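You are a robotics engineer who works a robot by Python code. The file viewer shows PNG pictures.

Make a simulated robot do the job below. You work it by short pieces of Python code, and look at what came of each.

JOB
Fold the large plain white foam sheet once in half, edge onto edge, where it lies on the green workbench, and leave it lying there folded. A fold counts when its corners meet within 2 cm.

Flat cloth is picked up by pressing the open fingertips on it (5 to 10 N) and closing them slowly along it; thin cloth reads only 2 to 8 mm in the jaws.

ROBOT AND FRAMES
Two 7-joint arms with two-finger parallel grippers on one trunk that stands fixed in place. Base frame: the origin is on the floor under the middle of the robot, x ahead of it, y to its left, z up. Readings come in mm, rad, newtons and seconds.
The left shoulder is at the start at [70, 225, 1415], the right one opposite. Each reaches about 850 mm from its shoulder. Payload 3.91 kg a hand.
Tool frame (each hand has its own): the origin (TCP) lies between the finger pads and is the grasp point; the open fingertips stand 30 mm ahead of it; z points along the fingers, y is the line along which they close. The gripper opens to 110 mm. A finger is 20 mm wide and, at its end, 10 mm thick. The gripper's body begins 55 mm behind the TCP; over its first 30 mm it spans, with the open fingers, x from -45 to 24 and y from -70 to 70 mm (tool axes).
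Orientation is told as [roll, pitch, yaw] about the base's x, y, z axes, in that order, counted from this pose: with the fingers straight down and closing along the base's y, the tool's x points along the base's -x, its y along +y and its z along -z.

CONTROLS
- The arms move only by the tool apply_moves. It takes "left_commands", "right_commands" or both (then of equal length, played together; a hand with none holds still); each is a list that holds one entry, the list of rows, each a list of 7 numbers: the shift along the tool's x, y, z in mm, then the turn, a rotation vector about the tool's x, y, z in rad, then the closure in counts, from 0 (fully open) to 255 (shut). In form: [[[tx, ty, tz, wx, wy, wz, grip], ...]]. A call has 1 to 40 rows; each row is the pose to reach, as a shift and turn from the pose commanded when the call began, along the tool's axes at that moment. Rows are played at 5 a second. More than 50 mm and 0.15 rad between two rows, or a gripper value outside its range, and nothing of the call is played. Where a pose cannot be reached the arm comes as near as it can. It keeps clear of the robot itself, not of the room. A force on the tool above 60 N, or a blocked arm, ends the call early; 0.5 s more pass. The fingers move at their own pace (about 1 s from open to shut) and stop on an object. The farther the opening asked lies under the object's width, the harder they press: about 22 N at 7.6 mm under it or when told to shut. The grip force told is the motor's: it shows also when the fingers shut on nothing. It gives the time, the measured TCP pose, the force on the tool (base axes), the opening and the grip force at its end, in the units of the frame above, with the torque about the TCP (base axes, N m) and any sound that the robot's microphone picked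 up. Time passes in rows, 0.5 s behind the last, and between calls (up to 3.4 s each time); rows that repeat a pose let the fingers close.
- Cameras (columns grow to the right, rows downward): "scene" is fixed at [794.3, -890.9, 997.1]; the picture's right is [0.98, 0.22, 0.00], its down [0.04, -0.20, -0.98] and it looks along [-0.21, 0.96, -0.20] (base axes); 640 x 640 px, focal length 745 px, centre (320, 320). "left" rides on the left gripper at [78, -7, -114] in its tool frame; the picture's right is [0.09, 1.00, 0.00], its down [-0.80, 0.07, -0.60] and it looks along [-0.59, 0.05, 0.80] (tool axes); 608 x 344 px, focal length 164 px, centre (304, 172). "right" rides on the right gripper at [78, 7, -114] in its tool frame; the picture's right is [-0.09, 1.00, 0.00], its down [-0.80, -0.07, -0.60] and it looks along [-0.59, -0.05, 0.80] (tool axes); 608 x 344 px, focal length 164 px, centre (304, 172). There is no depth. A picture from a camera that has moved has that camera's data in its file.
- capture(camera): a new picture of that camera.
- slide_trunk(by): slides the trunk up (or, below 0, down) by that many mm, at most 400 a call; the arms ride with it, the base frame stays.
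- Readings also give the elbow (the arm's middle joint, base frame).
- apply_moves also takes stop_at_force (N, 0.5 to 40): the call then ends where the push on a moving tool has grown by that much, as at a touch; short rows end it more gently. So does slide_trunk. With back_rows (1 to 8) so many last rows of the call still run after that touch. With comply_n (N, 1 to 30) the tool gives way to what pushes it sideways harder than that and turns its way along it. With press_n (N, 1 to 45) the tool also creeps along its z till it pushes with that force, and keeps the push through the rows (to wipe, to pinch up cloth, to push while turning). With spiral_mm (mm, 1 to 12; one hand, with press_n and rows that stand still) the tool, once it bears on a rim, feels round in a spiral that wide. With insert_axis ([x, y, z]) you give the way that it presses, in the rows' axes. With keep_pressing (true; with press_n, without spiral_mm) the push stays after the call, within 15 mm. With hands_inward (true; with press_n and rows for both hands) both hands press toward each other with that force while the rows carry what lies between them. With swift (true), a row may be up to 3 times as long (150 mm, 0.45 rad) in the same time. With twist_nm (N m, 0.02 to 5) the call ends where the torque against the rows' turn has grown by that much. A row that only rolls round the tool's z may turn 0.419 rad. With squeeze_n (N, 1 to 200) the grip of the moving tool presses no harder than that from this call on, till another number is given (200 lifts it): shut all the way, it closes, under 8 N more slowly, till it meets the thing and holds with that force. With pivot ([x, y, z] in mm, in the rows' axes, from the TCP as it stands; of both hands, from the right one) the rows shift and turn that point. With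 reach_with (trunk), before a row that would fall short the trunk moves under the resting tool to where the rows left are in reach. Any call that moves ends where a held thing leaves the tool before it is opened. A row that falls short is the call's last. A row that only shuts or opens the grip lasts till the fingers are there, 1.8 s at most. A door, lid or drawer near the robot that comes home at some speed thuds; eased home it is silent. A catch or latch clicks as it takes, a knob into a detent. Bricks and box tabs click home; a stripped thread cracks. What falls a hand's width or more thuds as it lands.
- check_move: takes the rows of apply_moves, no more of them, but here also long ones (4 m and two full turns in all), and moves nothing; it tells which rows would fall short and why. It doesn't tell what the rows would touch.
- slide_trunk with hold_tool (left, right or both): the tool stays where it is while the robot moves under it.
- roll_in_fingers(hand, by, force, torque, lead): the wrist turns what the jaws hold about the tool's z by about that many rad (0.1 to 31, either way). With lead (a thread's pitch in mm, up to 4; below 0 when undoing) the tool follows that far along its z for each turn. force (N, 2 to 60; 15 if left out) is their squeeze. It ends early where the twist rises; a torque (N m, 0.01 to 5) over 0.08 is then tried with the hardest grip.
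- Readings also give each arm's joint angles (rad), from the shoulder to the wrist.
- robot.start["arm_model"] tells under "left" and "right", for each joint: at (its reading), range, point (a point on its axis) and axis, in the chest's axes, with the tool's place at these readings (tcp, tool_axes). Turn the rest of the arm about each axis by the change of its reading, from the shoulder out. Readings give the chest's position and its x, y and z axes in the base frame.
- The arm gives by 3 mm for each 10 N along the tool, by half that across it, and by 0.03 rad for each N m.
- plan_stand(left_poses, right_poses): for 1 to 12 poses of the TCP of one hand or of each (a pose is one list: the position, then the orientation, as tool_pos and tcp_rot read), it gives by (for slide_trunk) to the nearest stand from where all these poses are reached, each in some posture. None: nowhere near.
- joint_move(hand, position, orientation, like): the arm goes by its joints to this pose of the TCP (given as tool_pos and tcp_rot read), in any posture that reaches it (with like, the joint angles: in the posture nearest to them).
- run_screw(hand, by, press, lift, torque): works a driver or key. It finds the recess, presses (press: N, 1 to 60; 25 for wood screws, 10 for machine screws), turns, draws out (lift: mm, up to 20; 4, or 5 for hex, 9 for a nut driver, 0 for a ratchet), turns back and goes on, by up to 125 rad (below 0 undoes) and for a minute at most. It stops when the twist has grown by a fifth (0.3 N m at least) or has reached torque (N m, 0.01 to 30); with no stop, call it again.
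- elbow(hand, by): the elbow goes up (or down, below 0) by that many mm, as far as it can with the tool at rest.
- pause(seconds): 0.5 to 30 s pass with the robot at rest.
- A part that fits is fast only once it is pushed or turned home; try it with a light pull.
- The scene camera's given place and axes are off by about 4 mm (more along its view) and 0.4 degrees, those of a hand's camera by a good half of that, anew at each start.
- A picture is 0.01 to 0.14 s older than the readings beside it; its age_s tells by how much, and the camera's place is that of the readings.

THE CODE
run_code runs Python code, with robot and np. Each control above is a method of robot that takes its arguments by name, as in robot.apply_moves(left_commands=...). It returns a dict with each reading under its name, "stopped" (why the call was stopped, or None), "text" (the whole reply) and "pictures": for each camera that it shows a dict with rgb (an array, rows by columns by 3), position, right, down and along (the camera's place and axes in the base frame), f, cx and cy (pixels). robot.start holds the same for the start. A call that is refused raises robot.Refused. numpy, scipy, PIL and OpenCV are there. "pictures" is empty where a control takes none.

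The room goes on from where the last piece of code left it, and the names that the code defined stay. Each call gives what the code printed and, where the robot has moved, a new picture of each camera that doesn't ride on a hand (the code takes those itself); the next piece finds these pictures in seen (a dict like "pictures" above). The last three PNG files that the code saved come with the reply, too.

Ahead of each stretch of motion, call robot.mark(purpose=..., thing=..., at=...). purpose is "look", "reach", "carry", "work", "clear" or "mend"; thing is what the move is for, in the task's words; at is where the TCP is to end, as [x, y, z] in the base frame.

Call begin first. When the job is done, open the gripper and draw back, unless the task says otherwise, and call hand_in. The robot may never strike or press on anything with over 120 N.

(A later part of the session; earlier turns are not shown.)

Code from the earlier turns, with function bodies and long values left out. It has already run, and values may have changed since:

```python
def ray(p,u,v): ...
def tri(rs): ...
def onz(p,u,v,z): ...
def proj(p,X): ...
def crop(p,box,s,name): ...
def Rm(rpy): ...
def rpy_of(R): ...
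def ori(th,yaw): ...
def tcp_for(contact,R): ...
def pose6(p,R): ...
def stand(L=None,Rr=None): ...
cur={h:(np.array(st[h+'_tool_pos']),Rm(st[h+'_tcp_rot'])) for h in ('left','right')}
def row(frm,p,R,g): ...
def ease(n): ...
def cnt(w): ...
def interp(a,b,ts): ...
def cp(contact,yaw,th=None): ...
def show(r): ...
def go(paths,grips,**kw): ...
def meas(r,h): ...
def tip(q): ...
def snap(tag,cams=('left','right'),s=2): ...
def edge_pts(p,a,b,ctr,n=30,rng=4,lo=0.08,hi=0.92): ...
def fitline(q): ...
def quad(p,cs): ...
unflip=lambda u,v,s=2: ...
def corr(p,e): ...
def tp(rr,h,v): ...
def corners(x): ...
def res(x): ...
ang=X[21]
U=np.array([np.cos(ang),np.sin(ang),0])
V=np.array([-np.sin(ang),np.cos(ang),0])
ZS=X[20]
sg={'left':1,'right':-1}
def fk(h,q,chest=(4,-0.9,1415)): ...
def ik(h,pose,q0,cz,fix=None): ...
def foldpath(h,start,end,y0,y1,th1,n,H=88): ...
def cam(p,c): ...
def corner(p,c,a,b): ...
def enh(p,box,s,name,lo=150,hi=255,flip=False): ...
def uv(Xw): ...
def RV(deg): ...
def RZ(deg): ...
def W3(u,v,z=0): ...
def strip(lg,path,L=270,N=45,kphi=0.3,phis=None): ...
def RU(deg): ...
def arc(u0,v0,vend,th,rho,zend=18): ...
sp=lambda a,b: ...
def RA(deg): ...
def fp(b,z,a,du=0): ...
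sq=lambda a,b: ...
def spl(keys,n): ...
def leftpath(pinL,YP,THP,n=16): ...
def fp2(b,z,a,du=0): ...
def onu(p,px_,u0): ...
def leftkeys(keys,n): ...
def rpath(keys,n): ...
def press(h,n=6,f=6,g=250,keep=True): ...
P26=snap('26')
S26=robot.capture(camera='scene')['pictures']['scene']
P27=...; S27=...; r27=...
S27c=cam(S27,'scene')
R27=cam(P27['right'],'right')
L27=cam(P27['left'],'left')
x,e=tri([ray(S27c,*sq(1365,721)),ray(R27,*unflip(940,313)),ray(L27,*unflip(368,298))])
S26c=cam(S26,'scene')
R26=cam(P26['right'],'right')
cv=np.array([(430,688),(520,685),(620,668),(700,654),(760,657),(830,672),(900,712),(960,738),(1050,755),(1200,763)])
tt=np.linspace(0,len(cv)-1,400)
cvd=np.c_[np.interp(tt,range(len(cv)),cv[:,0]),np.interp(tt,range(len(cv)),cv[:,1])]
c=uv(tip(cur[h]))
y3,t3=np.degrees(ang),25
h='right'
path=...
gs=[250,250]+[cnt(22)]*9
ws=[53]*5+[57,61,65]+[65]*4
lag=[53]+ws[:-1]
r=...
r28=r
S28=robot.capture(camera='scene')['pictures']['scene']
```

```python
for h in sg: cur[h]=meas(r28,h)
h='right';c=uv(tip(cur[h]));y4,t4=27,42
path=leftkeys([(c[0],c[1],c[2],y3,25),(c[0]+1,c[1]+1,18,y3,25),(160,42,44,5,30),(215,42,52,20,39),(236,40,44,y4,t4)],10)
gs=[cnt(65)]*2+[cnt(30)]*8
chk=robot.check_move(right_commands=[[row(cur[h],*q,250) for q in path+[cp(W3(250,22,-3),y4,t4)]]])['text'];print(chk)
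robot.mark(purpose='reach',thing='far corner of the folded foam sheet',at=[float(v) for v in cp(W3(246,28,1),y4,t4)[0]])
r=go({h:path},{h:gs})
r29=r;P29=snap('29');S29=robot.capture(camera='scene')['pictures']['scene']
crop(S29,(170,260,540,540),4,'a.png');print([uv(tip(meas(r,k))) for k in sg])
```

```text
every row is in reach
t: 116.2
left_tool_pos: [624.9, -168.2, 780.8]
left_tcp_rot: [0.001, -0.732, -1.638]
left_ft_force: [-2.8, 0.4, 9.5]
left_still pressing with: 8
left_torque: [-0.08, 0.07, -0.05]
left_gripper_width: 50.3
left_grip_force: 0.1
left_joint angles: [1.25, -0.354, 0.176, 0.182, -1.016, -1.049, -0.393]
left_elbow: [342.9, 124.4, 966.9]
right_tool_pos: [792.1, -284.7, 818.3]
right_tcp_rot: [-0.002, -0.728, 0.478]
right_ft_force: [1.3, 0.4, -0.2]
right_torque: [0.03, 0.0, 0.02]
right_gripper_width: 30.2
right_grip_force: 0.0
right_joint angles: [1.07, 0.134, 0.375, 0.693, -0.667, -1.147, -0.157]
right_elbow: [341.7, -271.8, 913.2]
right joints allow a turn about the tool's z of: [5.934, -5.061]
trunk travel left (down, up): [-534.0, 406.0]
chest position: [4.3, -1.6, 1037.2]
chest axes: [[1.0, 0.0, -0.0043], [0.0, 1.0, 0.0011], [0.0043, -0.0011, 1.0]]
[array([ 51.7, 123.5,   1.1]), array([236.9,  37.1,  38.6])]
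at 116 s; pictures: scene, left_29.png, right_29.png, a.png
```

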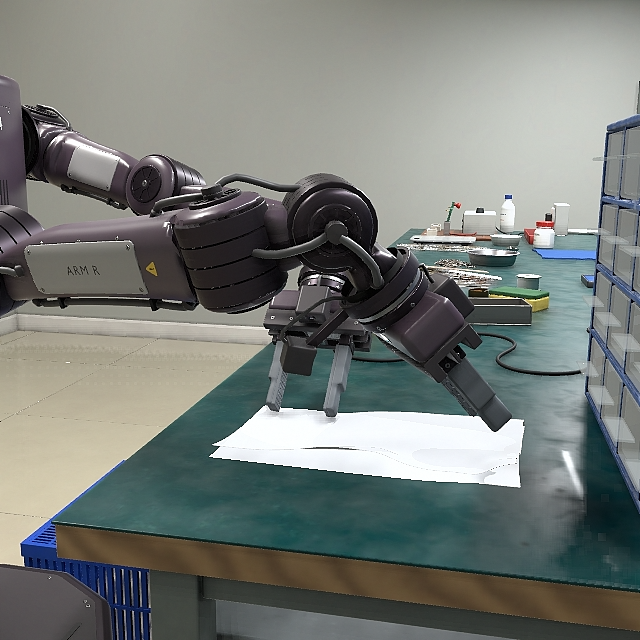

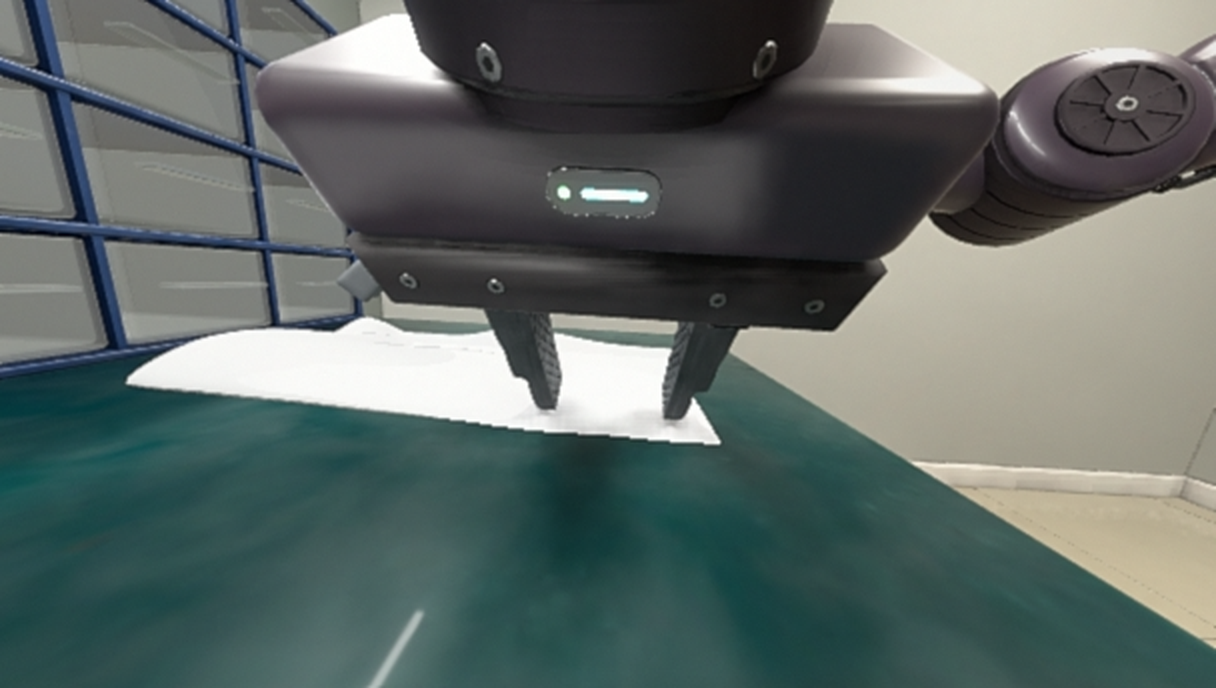

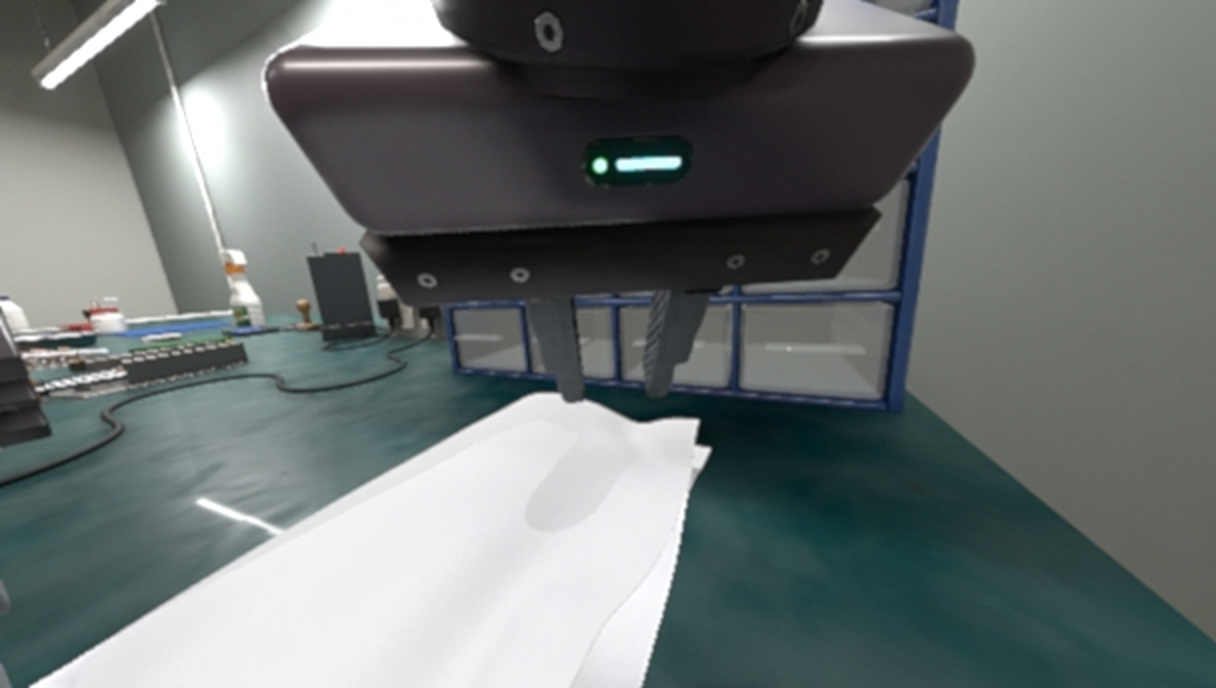

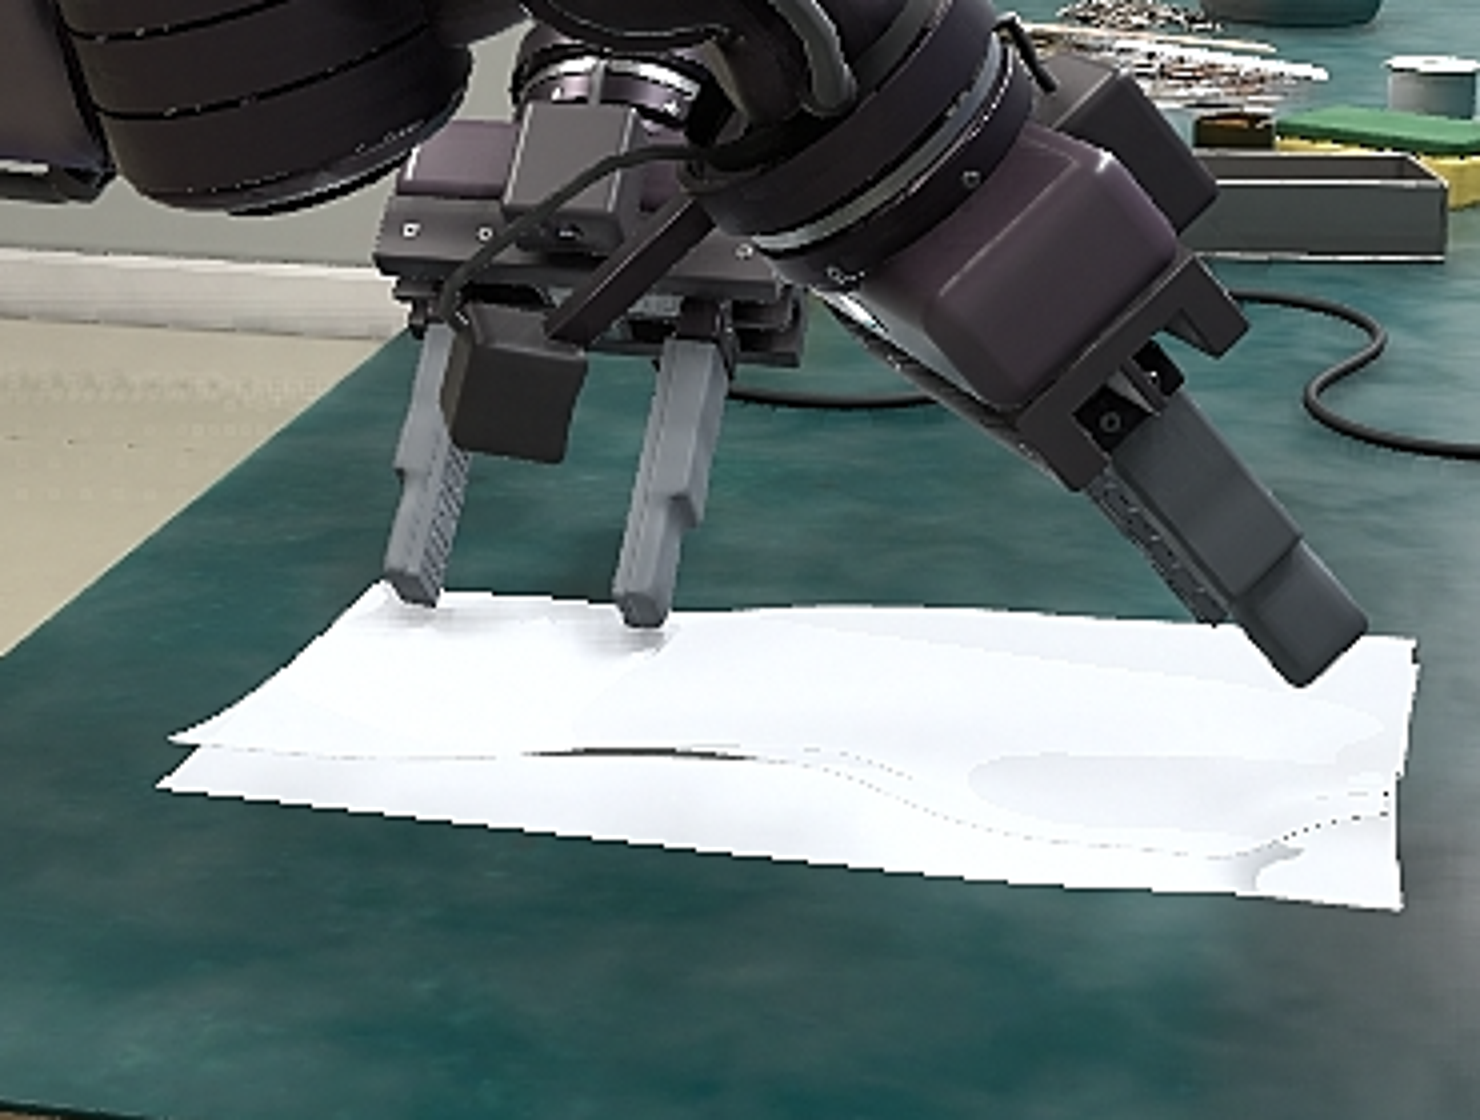

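```python
S29c=cam(S29,'scene');R29=cam(P29['right'],'right');L29=cam(P29['left'],'left')
C29,e=tri([ray(S29c,*sq(1389,813)),ray(R29,*unflip(699,419))]);D29,e2=tri([ray(S29c,*sq(1402,909)),ray(R29,*unflip(712,447))])
print(uv(C29),np.round(e,1),uv(D29),np.round(e2,1),np.linalg.norm(C29-D29))
for h in sg: cur[h]=meas(r29,h)
h='right';cd=-cur[h][1][:,1];cd[2]=0;cd/=np.linalg.norm(cd)
wc=32
outer=C29-14*(0.66*U-0.75*V);outer[2]=ZS   # inner face of the outer finger
ctrC=outer-cd*(wc/2+2);print(uv(ctrC),uv(outer))
c0=tip(cur[h])
path=[cp(c0+(ctrC+[0,0,27]-c0)*t,y4,t4) for t in (.4,.8)]+[cp(ctrC+[0,0,z],y4,t4) for z in (25,18,12,9)]
robot.mark(purpose='work',thing='press the far corner of the folded foam sheet flat',at=[float(v) for v in cp(ctrC,y4,t4)[0]])
r=go({h:path},{h:[cnt(wc)]*6});cur[h]=meas(r,h);print(uv(tip(cur[h])))
ws=[wc]*5+[wc+4,wc+8]+[wc+8]*5;lag=[wc]+ws[:-1]
r=go({h:[(cur[h][0]+cd*(w-wc)/2,cur[h][1]) for w in lag]},{h:[cnt(w) for w in ws]},press_n=8,insert_axis=[float(v) for v in cur[h][1].T@np.array([0,0,-1.])])
r30=r;P30=snap('30',('right',));S30=robot.capture(camera='scene')['pictures']['scene']
crop(S30,(170,260,540,540),4,'a.png');print([uv(tip(meas(r,k))) for k in sg])
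```

```text
[265.9   4.1  21.1] [0.1 0.1] [269.7  -2.    4. ] [0.1 0.1] 18.524626307735595
[247.4  30.    0. ] [256.7  14.6   0. ]
t: 117.7
left_tool_pos: [624.9, -168.2, 780.8]
left_tcp_rot: [0.001, -0.732, -1.638]
left_ft_force: [-2.2, 0.8, 8.4]
left_still pressing with: 8
left_torque: [-0.11, 0.07, -0.07]
left_gripper_width: 50.3
left_grip_force: 0.1
left_joint angles: [1.25, -0.354, 0.176, 0.182, -1.016, -1.049, -0.393]
left_elbow: [342.9, 124.4, 966.9]
right_tool_pos: [802.8, -292.0, 789.5]
right_tcp_rot: [-0.003, -0.737, 0.468]
right_ft_force: [-1.1, 0.1, 1.1]
right_torque: [0.01, 0.04, -0.01]
right_gripper_width: 31.9
right_grip_force: 0.0
right_joint angles: [1.098, 0.168, 0.346, 0.546, -0.592, -1.03, -0.237]
right_elbow: [341.5, -281.5, 917.4]
right joints allow a turn about the tool's z of: [5.061, -3.142]
trunk travel left (down, up): [-534.0, 406.0]
chest position: [4.4, -1.7, 1037.2]
chest axes: [[1.0, 0.0, -0.0043], [0.0, 1.0, 0.0011], [0.0043, -0.0011, 1.0]]
[248.3  30.5   9.9]
t: 120.3
left_tool_pos: [624.6, -168.0, 780.8]
left_tcp_rot: [0.002, -0.732, -1.638]
left_ft_force: [0.7, 0.7, 6.9]
left_mean force: [0.77, -0.47, 7.39]
left_still pressing with: 8
left_torque: [-0.09, 0.03, -0.02]
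left_gripper_width: 50.3
left_grip_force: 0.1
left_joint angles: [1.248, -0.354, 0.176, 0.182, -1.011, -1.047, -0.398]
left_elbow: [342.9, 124.4, 966.9]
right_tool_pos: [803.5, -296.0, 780.3]
right_tcp_rot: [0.002, -0.739, 0.467]
right_ft_force: [-2.5, 1.0, 8.8]
right_mean force: [-1.46, 1.95, 7.87]
right_torque: [0.11, -0.04, 0.03]
right_gripper_width: 39.8
right_grip_force: 0.1
right_joint angles: [1.117, 0.182, 0.342, 0.48, -0.569, -0.99, -0.272]
right_elbow: [340.4, -285.3, 926.9]
right joints allow a turn about the tool's z of: [4.887, -2.967]
trunk travel left (down, up): [-534.0, 406.0]
chest position: [3.5, -0.9, 1038.1]
chest axes: [[1.0, 0.0001, -0.0033], [-0.0001, 1.0, 0.0006], [0.0033, -0.0006, 1.0]]
[array([ 51.5, 123.7,   1.1]), array([249.3,  26.7,   0.7])]
at 120 s; pictures: scene, right_30.png, a.png
```

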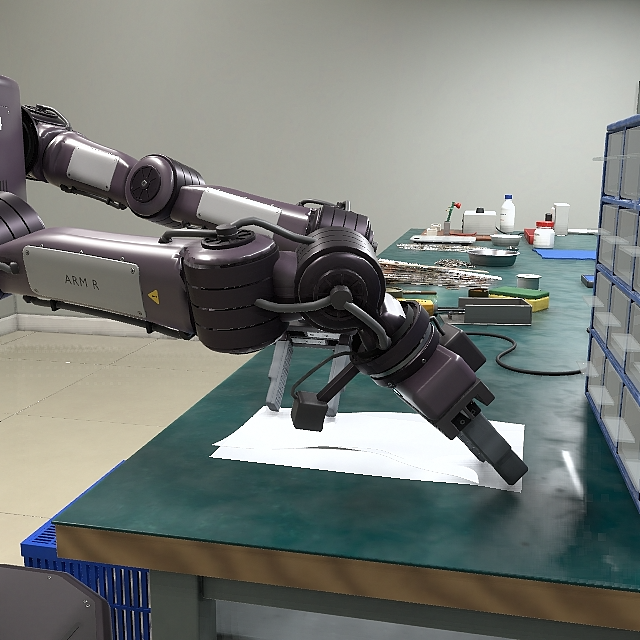

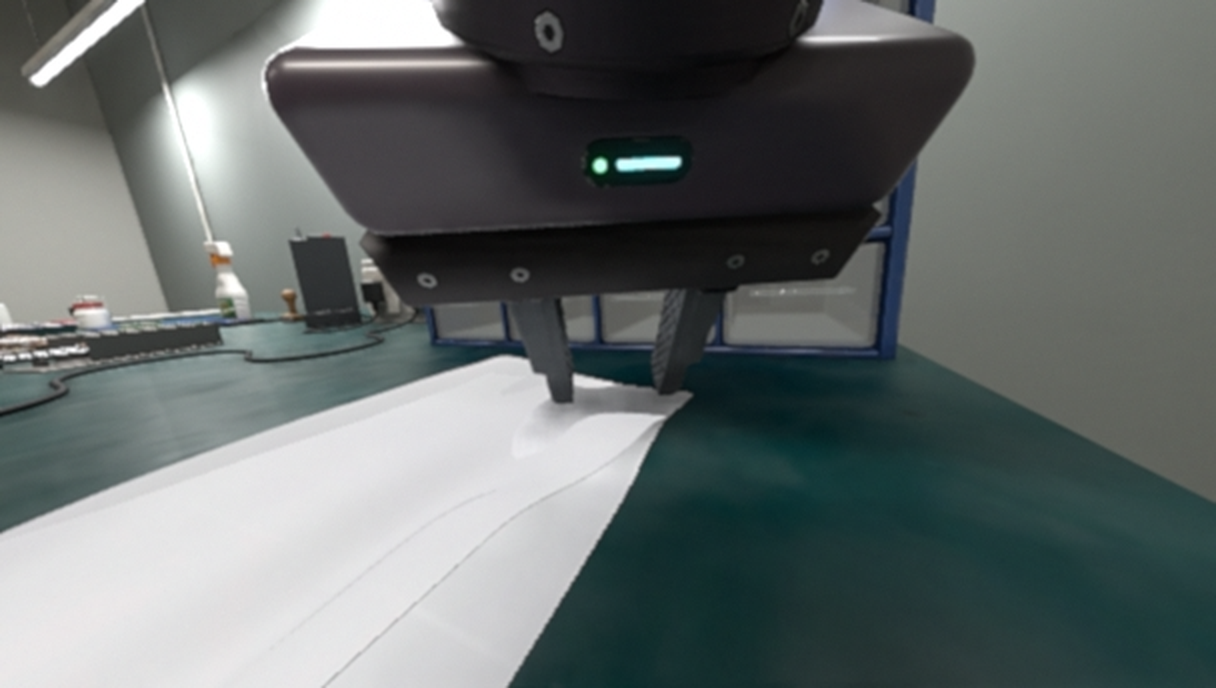

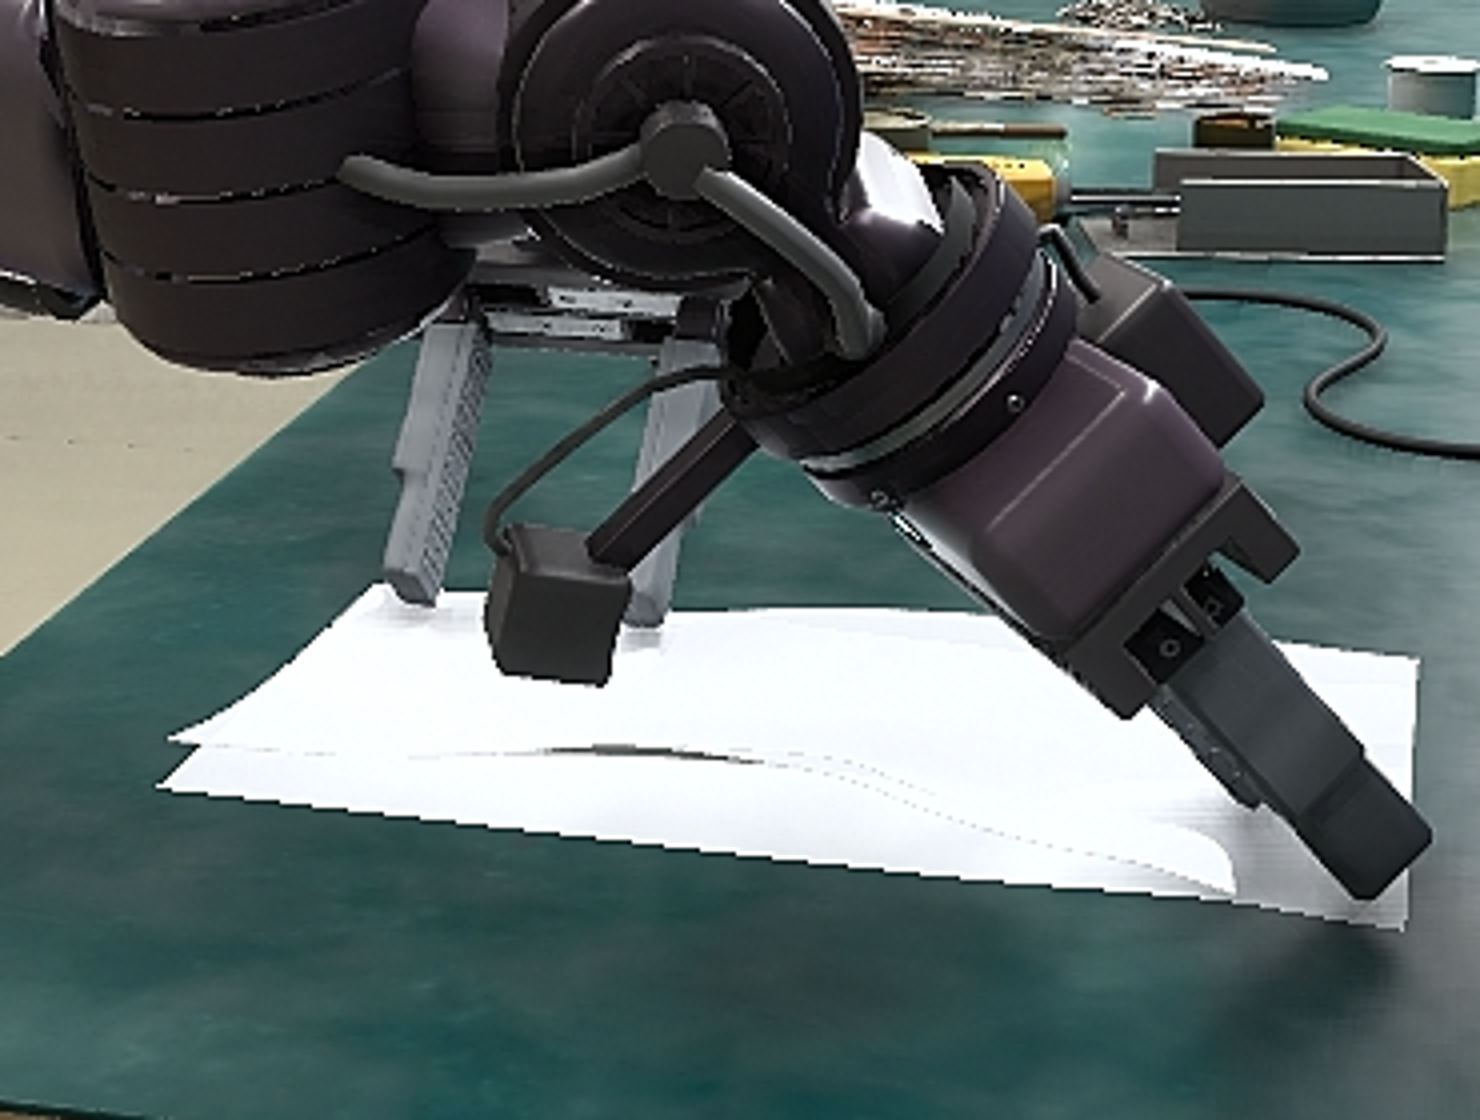

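```python
for h in sg: cur[h]=meas(r30,h)
offs={'left':[(0,0,6),(0,2,18),(-3,8,35),(-10,18,54),(-20,28,68),(-26,34,74)],'right':[(0,0,6),(-2,0,18),(-8,-2,35),(-20,-5,52),(-33,-8,63),(-40,-10,67)]}
paths={h:[(cur[h][0]+a*U+b*V+np.array([0,0,z]),cur[h][1]) for a,b,z in offs[h]] for h in sg}
robot.mark(purpose='clear',thing='folded white foam sheet',at=[float(v) for v in paths['right'][-1][0]])
r=go(paths,{'left':[cnt(50)]*6,'right':[cnt(40)]*6})
r31=r;P31=snap('31');S31=robot.capture(camera='scene')['pictures']['scene']
crop(S31,(170,260,540,540),4,'a.png');print([uv(tip(meas(r,k))) for k in sg])
```

```text
t: 122.0
left_tool_pos: [604.8, -135.9, 844.9]
left_tcp_rot: [-0.003, -0.727, -1.632]
left_ft_force: [-0.2, -0.6, -1.2]
left_torque: [0.02, -0.02, 0.02]
left_gripper_width: 50.2
left_grip_force: 0.1
left_joint angles: [1.208, -0.349, 0.232, 0.464, -1.492, -1.194, 0.099]
left_elbow: [339.6, 128.9, 956.2]
left hand out of reach, approached as far as the arm can: row 6 (row 6: joint 5 at its end (1 is at the shoulder); short by 9.0 mm and 0.0 rad)
right_tool_pos: [762.8, -302.9, 843.9]
right_tcp_rot: [0.004, -0.73, 0.465]
right_ft_force: [0.8, 0.2, 0.7]
right_torque: [0.01, -0.02, 0.01]
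right_gripper_width: 40.0
right_grip_force: 0.1
right_joint angles: [1.007, 0.103, 0.496, 0.904, -0.838, -1.3, -0.049]
right_elbow: [330.9, -267.2, 895.8]
left joints allow a turn about the tool's z of: [2.967, 0.0]
right joints allow a turn about the tool's z of: [6.109, -5.061]
trunk travel left (down, up): [-534.0, 406.0]
chest position: [5.7, -2.7, 1037.4]
chest axes: [[1.0, 0.0, -0.0056], [0.0, 1.0, 0.0016], [0.0056, -0.0016, 1.0]]
[array([ 29.5, 154.6,  65.2]), array([208.8,  17.1,  64.2])]
at 122 s; pictures: scene, left_31.png, right_31.png, a.png
```

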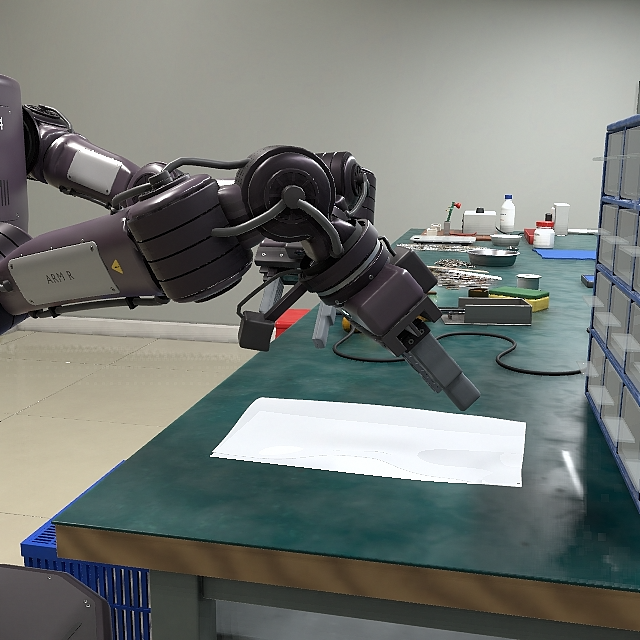

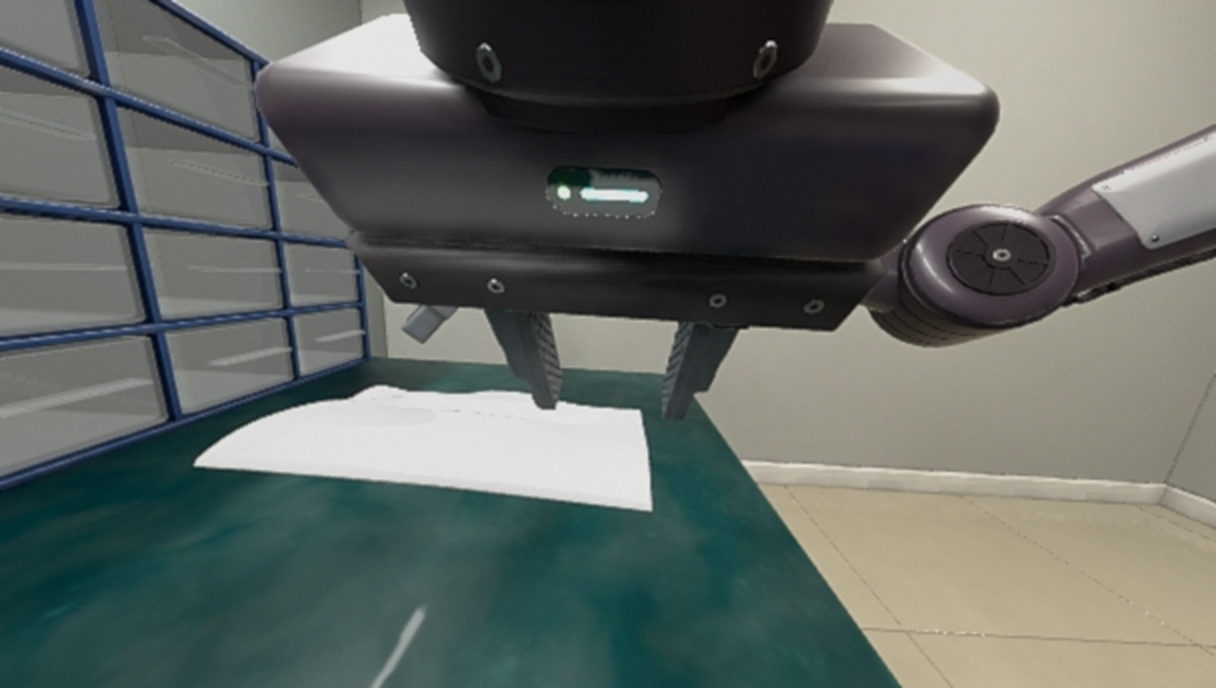

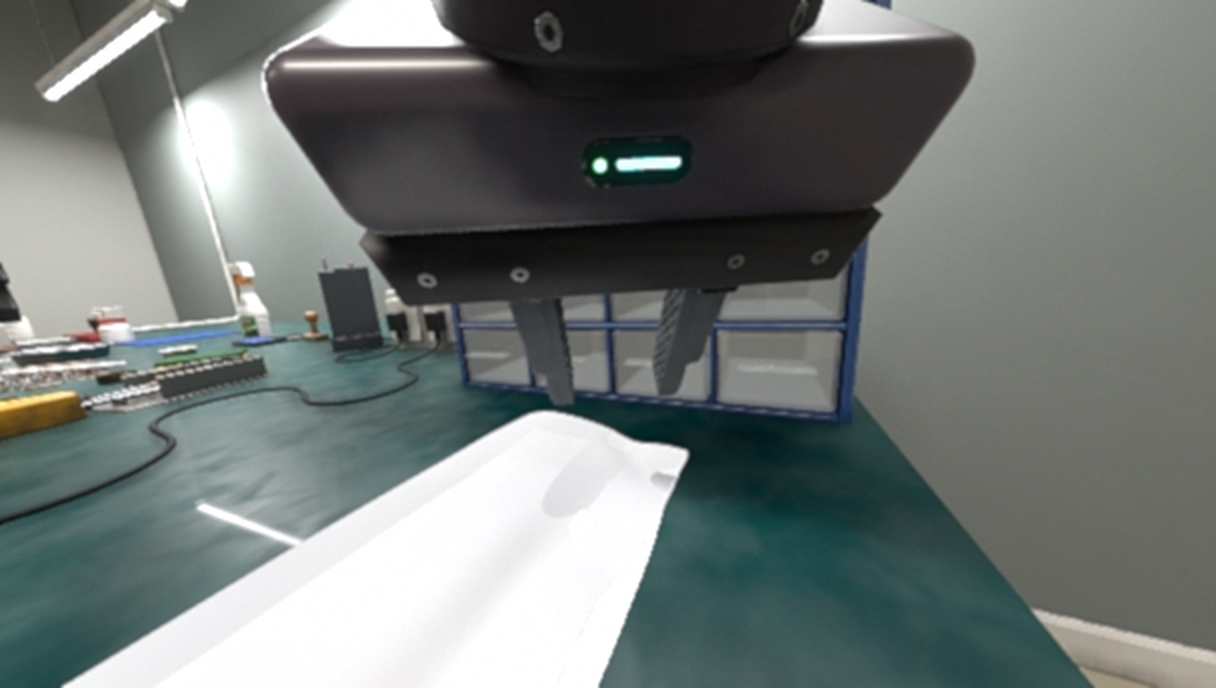

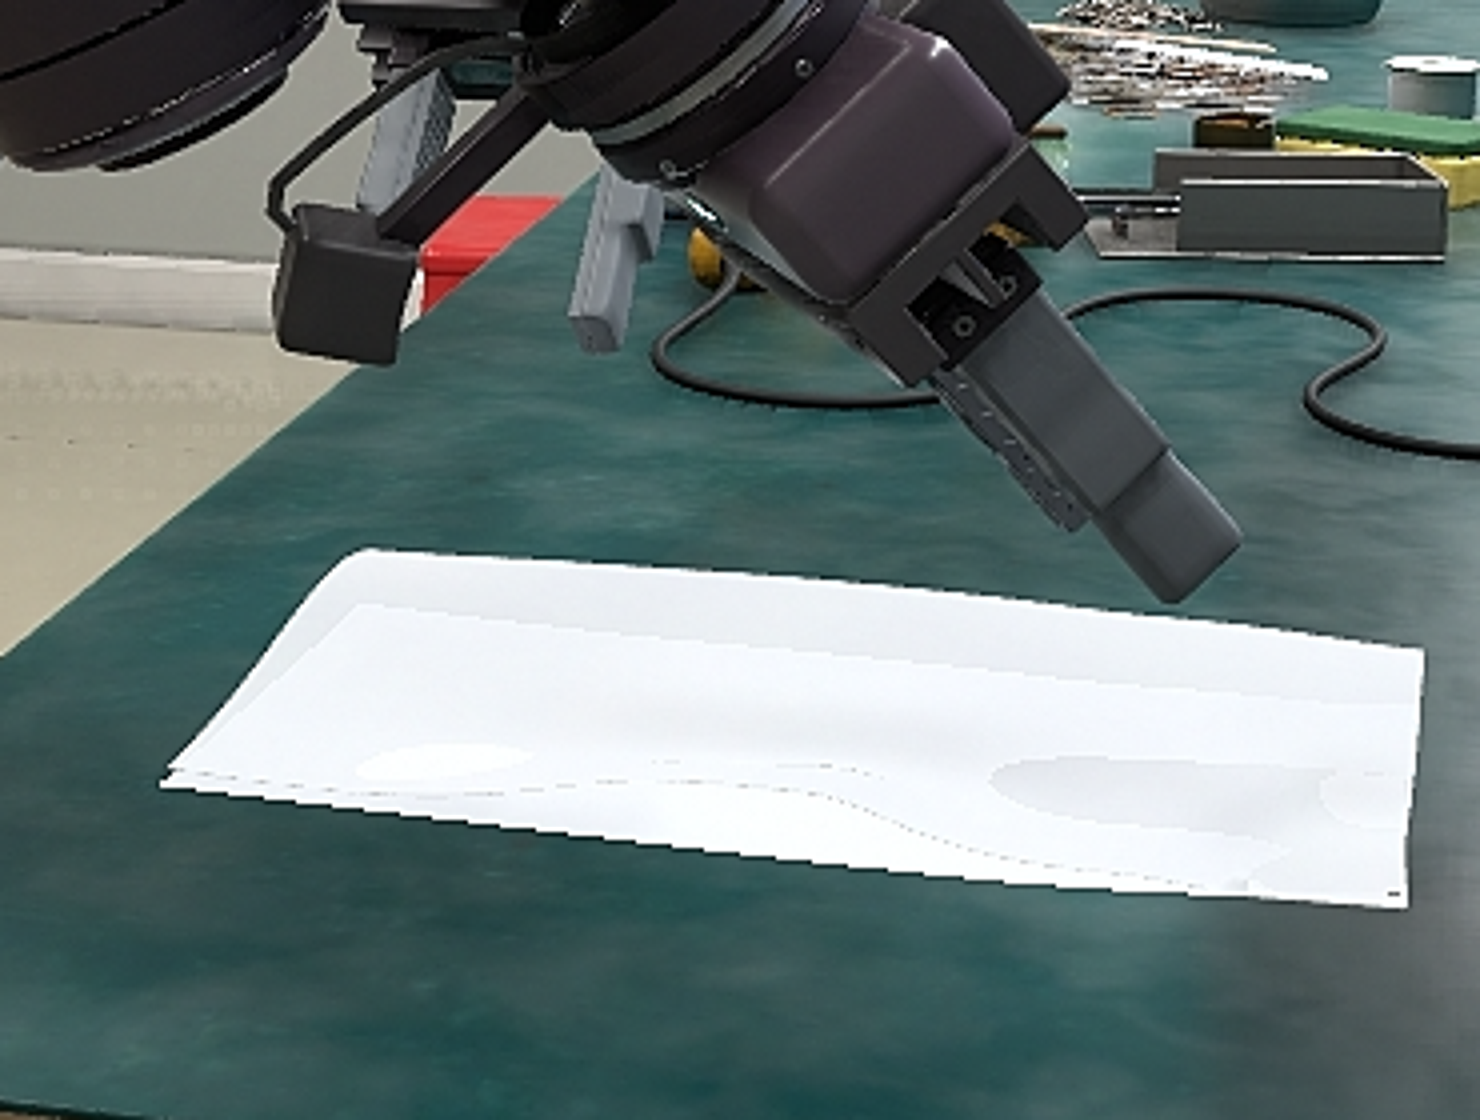

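```python
S31c=cam(S31,'scene');R31=cam(P31['right'],'right');L31=cam(P31['left'],'left')
print('A',uv(onz(S31c,*sq(158,785),ZS)),'B if flat',uv(onz(S31c,*sq(166,768),ZS+1)),'B tri',uv(tri([ray(S31c,*sq(166,768)),ray(L31,*unflip(641,410))])[0]))
print('D',uv(tri([ray(S31c,*sq(1408,908)),ray(R31,*unflip(689,457))])[0]),'C',uv(tri([ray(S31c,*sq(1406,895)),ray(R31,*unflip(688,450))])[0]))
print('far profile',[onu(R31,unflip(*q),272) for q in [(540,410),(575,416),(610,430),(640,442),(688,451)]])
for h in sg: cur[h]=meas(r31,h)
ends={'left':cp([520,90,900],-35,45),'right':cp([590,-300,900],8,42)}
ts=ease(10)
paths={h:[(p+np.array([0,0,15*np.sin(np.pi*t)]),R) for (p,R),t in zip(interp(cur[h],ends[h],ts),ts)] for h in sg}
chk=robot.check_move(**{h+'_commands':[[row(cur[h],*q,0) for q in paths[h]]] for h in sg})['text'];print(chk)
if chk.startswith('every'):
    robot.mark(purpose='clear',thing='folded white foam sheet',at=[float(v) for v in ends['right'][0]])
    r=go(paths,{h:[0]*10 for h in sg})
    r32=r;P32=snap('32');S32=robot.capture(camera='scene')['pictures']['scene']
    crop(S32,(170,300,540,520),4,'a.png')
```

```text
A [ 4.1 -5.9  0. ] B if flat [2.7 1.6 1. ] B tri [ 4.9 -1.1  1.7]
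D [270.4  -3.5   4.2] C [270.4  -3.2   7.9]
far profile [array([272. , 117.4,  18.9]), array([272. ,  83.7,  18.6]), array([272. ,  54.1,  12. ]), array([272. ,  30.9,   6.8]), array([272. ,  -2.7,   6.7])]
left hand would fall short: row 1, 2, 3, 4, 5, 6, 7, 8, 9, 10 (row 1: joint 5 at its end (1 is at the shoulder); short by 18.0 mm and 0.07 rad; another posture of the arm reaches the last pose; with reach_with the robot looks for a place from which the rows are in reach)
at 122 s; pictures: scene
```

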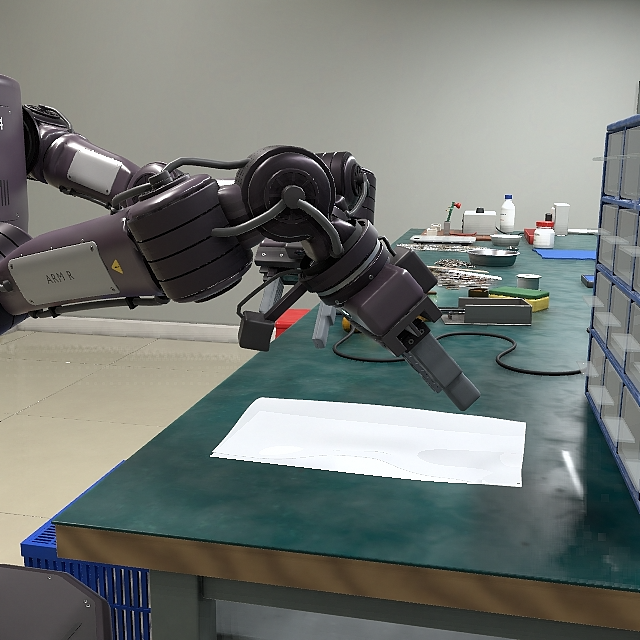

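```python
cl=tip(cur['left']);done=False
for endL,yl2,tl2 in (([575,-40,890],-20,45),([590,-70,890],-15,48),([600,-100,885],-20,50),([610,-130,870],-40,50)):
    ts=ease(11);tr=np.minimum(1,np.arange(1,12)/9.)
    pl=[cp(cl+(np.array(endL)-cl)*t**1.5,-93.5+(yl2+93.5)*a,41.7+(tl2-41.7)*a) for t,a in zip(ts,tr)]
    pr=[(p+np.array([0,0,12*np.sin(np.pi*t)]),R) for (p,R),t in zip(interp(cur['right'],cp([610,-320,890],8,45),ts),ts)]
    chk=robot.check_move(left_commands=[[row(cur['left'],*q,0) for q in pl]],right_commands=[[row(cur['right'],*q,0) for q in pr]])['text'];print(endL,chk[:170])
    if chk.startswith('every'): done=True;break
if done:
    robot.mark(purpose='clear',thing='folded white foam sheet',at=[float(v) for v in pr[-1][0]])
    r=go({'left':pl,'right':pr},{h:[0]*11 for h in sg})
    r32=r;P32=snap('32');S32=robot.capture(camera='scene')['pictures']['scene']
    crop(S32,(170,300,540,520),4,'a.png')
```

```text
[575, -40, 890] left hand would fall short: row 1, 2, 3, 4, 5, 6, 7, 8, 9, 10, 11 (row 1: the arm would meet the robot's body; short by 3.0 mm and 0.14 rad; another posture of the arm re
[590, -70, 890] left hand would fall short: row 1, 2, 3, 4, 5, 6, 7, 8, 9, 10, 11 (row 1: the arm would meet the robot's body; short by 3.0 mm and 0.14 rad; another posture of the arm re
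[600, -100, 885] left hand would fall short: row 1, 2, 3, 4, 5, 6, 7, 8, 9, 10, 11 (row 1: the arm would meet the robot's body; short by 3.0 mm and 0.14 rad; another posture of the arm re
[610, -130, 870] left hand would fall short: row 1, 2, 3, 4, 5, 6, 7, 8, 9, 10, 11 (row 1: the arm would meet the robot's body; short by 2.0 mm and 0.105 rad; another posture of the arm r
at 122 s; pictures: scene
```

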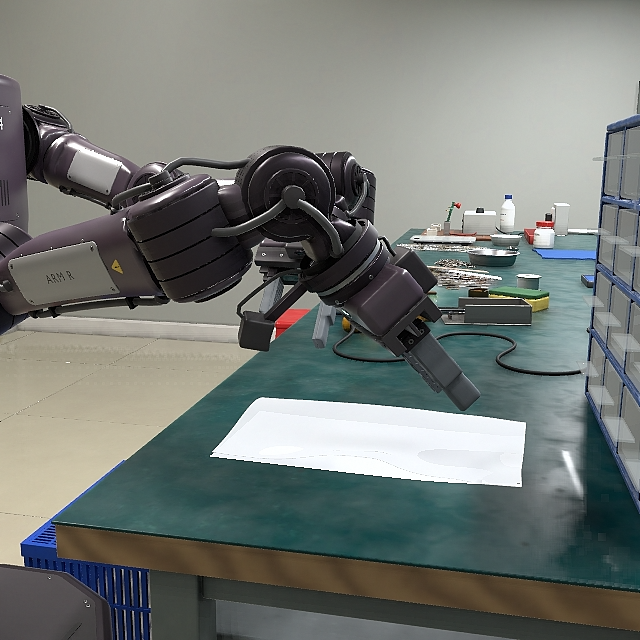

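```python
ts=ease(6)
pr=interp(cur['right'],cp([680,-305,850],15,43),ts);pl=[cur['left']]*6
chk=robot.check_move(left_commands=[[row(cur['left'],*q,0) for q in pl]],right_commands=[[row(cur['right'],*q,0) for q in pr]])['text'];print(chk)
if 'right hand would' in chk: pr=[cur['right']]*6
robot.mark(purpose='clear',thing='folded white foam sheet',at=[float(v) for v in pr[-1][0]+[0,0,180]])
r=go({'left':pl,'right':pr},{h:[0]*6 for h in sg})
r=robot.slide_trunk(by=180);print(r['text'])
r32=r;P32=snap('32');S32=robot.capture(camera='scene')['pictures']['scene']
crop(S32,(170,300,540,520),4,'a.png')
```

```text
every row is in reach
t: 123.6
left_tool_pos: [605.2, -135.5, 844.6]
left_tcp_rot: [-0.01, -0.727, -1.631]
left_ft_force: [-1.3, 1.1, -1.2]
left_torque: [0.02, 0.02, -0.01]
left_gripper_width: 109.9
left_grip_force: 0.1
left_joint angles: [1.215, -0.346, 0.234, 0.449, -1.484, -1.189, 0.087]
left_elbow: [344.8, 128.9, 961.1]
right_tool_pos: [668.1, -308.1, 877.6]
right_tcp_rot: [-0.001, -0.753, 0.263]
right_ft_force: [0.4, -0.1, 0.7]
right_torque: [-0.01, 0.04, 0.01]
right_gripper_width: 109.6
right_grip_force: 0.0
right_joint angles: [0.827, -0.171, 0.707, 1.534, -1.021, -1.632, 0.134]
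right_elbow: [299.2, -186.4, 848.9]
left joints allow a turn about the tool's z of: [2.967, 0.0]
right joints allow a turn about the tool's z of: [4.887, -3.491]
trunk travel left (down, up): [-534.0, 406.0]
chest position: [5.2, -2.3, 1037.4]
chest axes: [[1.0, 0.0, -0.0051], [0.0, 1.0, 0.0012], [0.0051, -0.0012, 1.0]]
t: 126.3
left_tool_pos: [605.3, -136.0, 1023.6]
left_tcp_rot: [-0.01, -0.727, -1.63]
left_ft_force: [0.0, 0.7, 0.7]
left_torque: [0.01, -0.03, 0.01]
left_gripper_width: 109.9
left_grip_force: 0.1
left_joint angles: [1.206, -0.351, 0.244, 0.457, -1.487, -1.203, 0.087]
left_elbow: [342.4, 127.8, 1136.9]
right_tool_pos: [667.8, -307.8, 1056.4]
right_tcp_rot: [-0.003, -0.75, 0.266]
right_ft_force: [-0.6, 0.3, -1.0]
right_torque: [0.02, 0.02, 0.01]
right_gripper_width: 109.6
right_grip_force: 0.0
right_joint angles: [0.824, -0.173, 0.709, 1.536, -1.018, -1.632, 0.127]
right_elbow: [298.1, -183.7, 1030.1]
trunk travel left (down, up): [-714.0, 226.0]
chest position: [6.9, -2.3, 1220.1]
chest axes: [[1.0, 0.0, -0.0055], [0.0, 1.0, 0.0012], [0.0055, -0.0012, 1.0]]
at 126 s; pictures: scene, left_32.png, right_32.png, a.png
```

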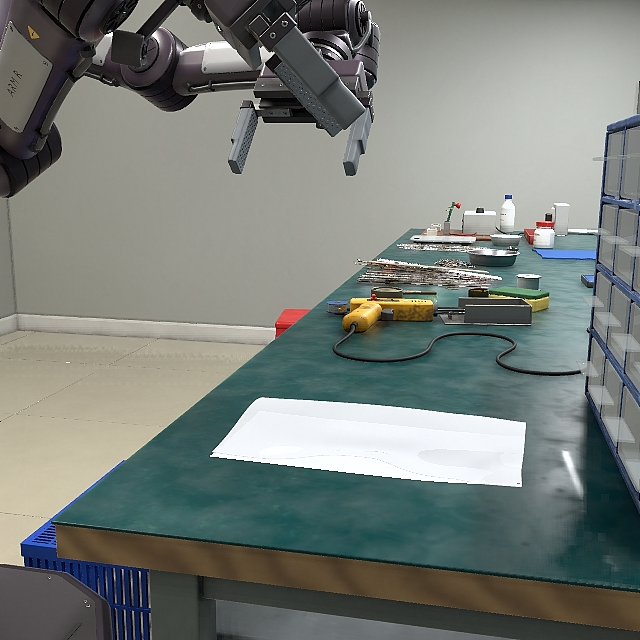

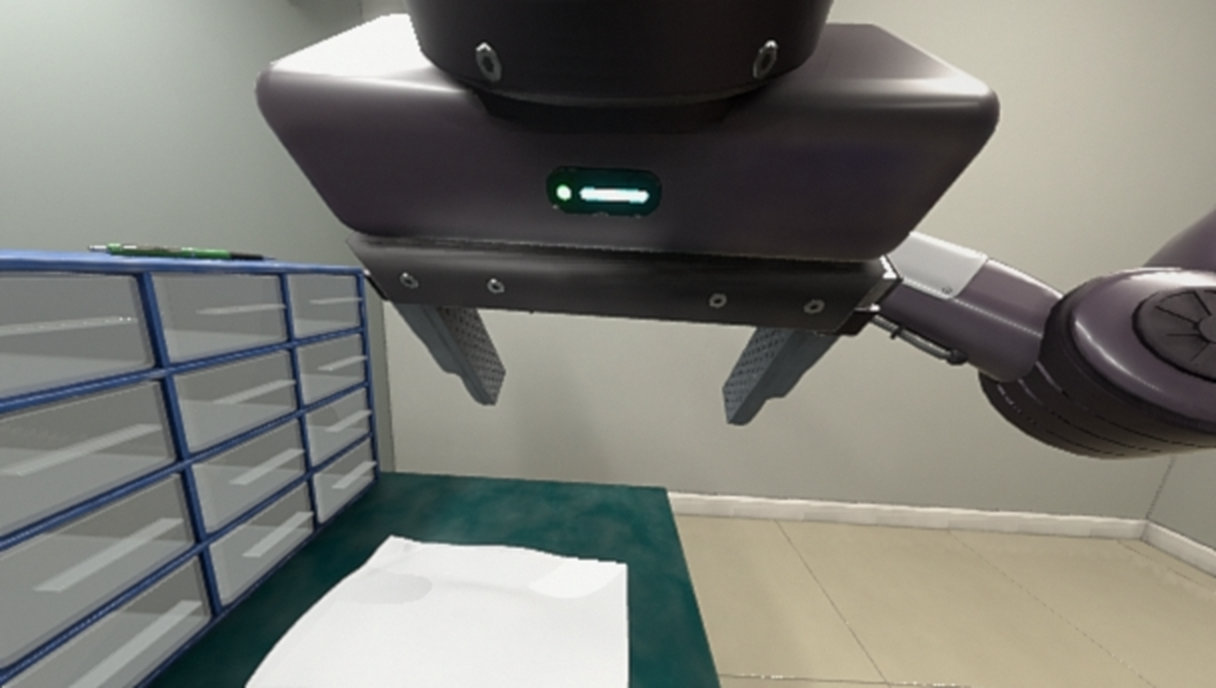

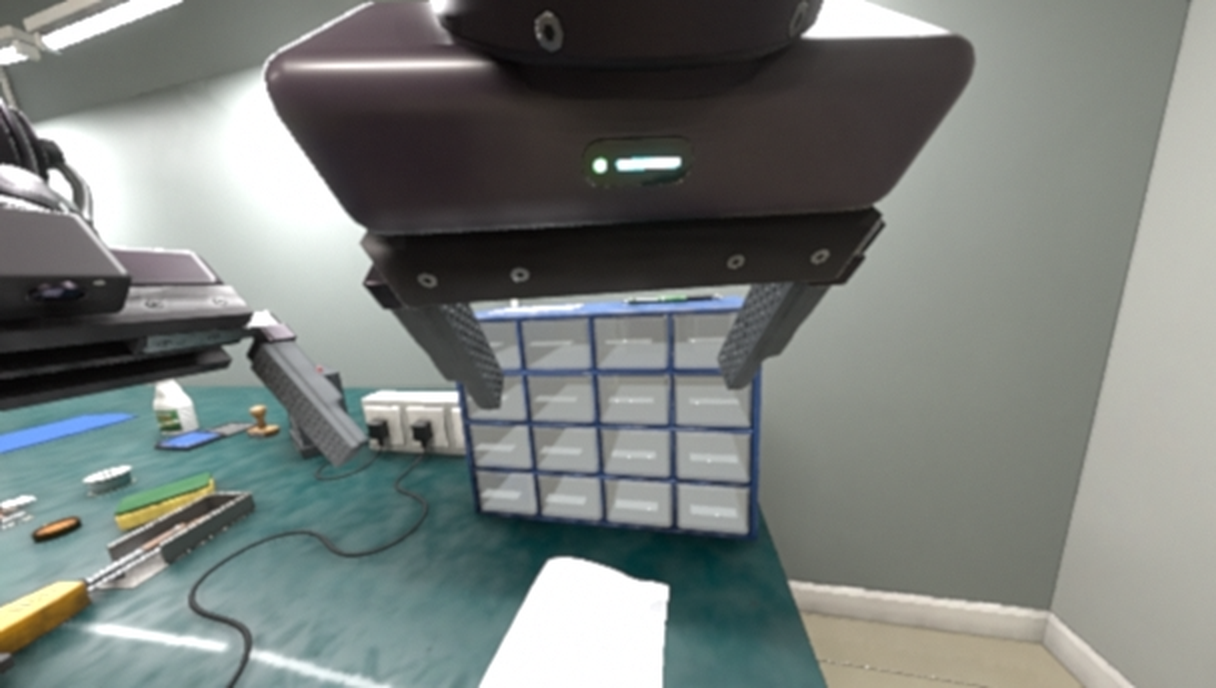

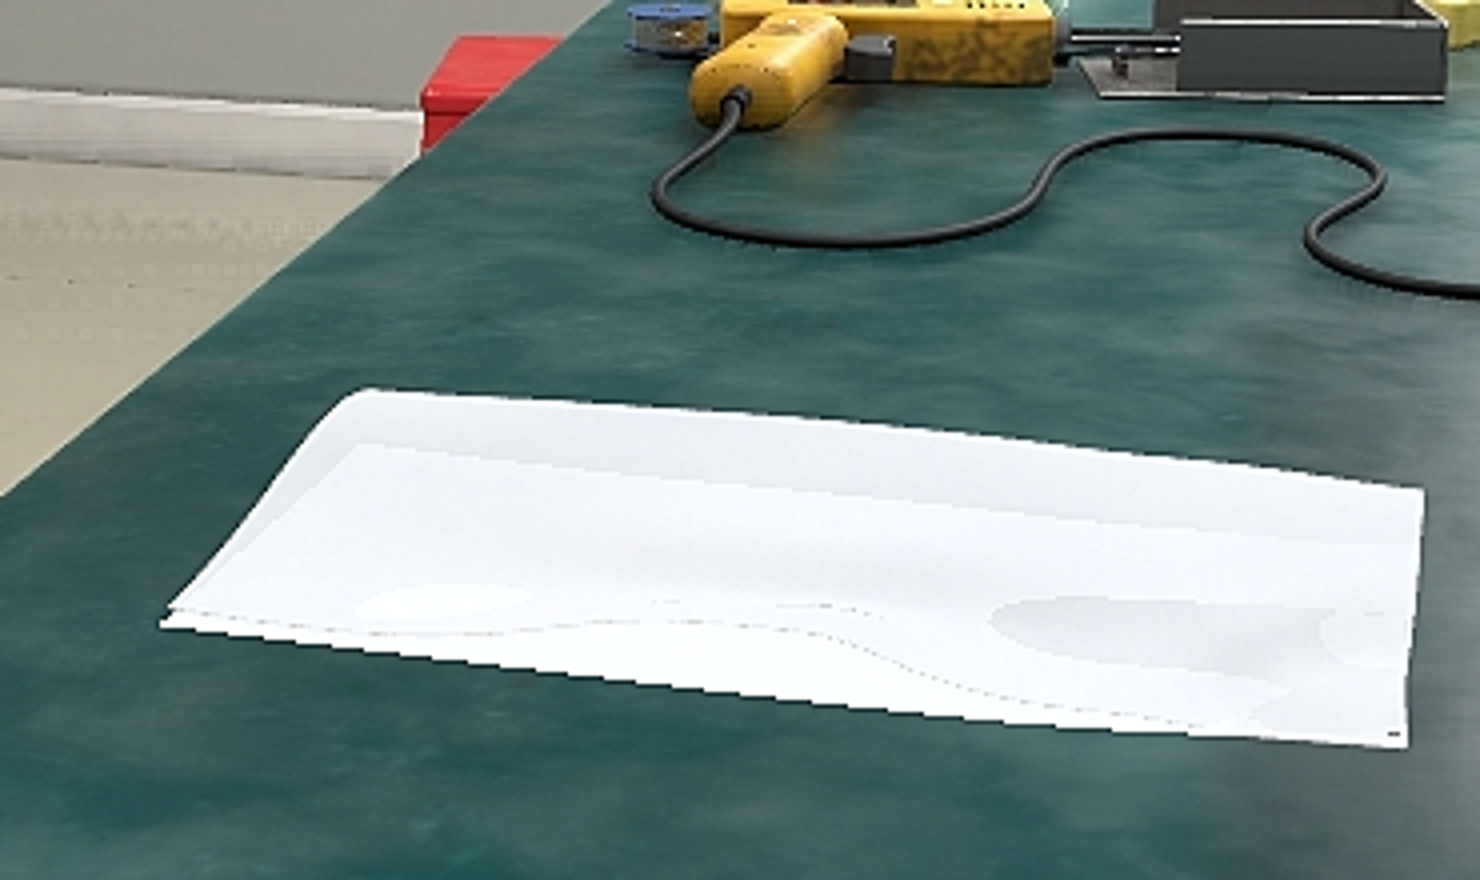

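Request:
hand_in()

```text
Handed in.
```

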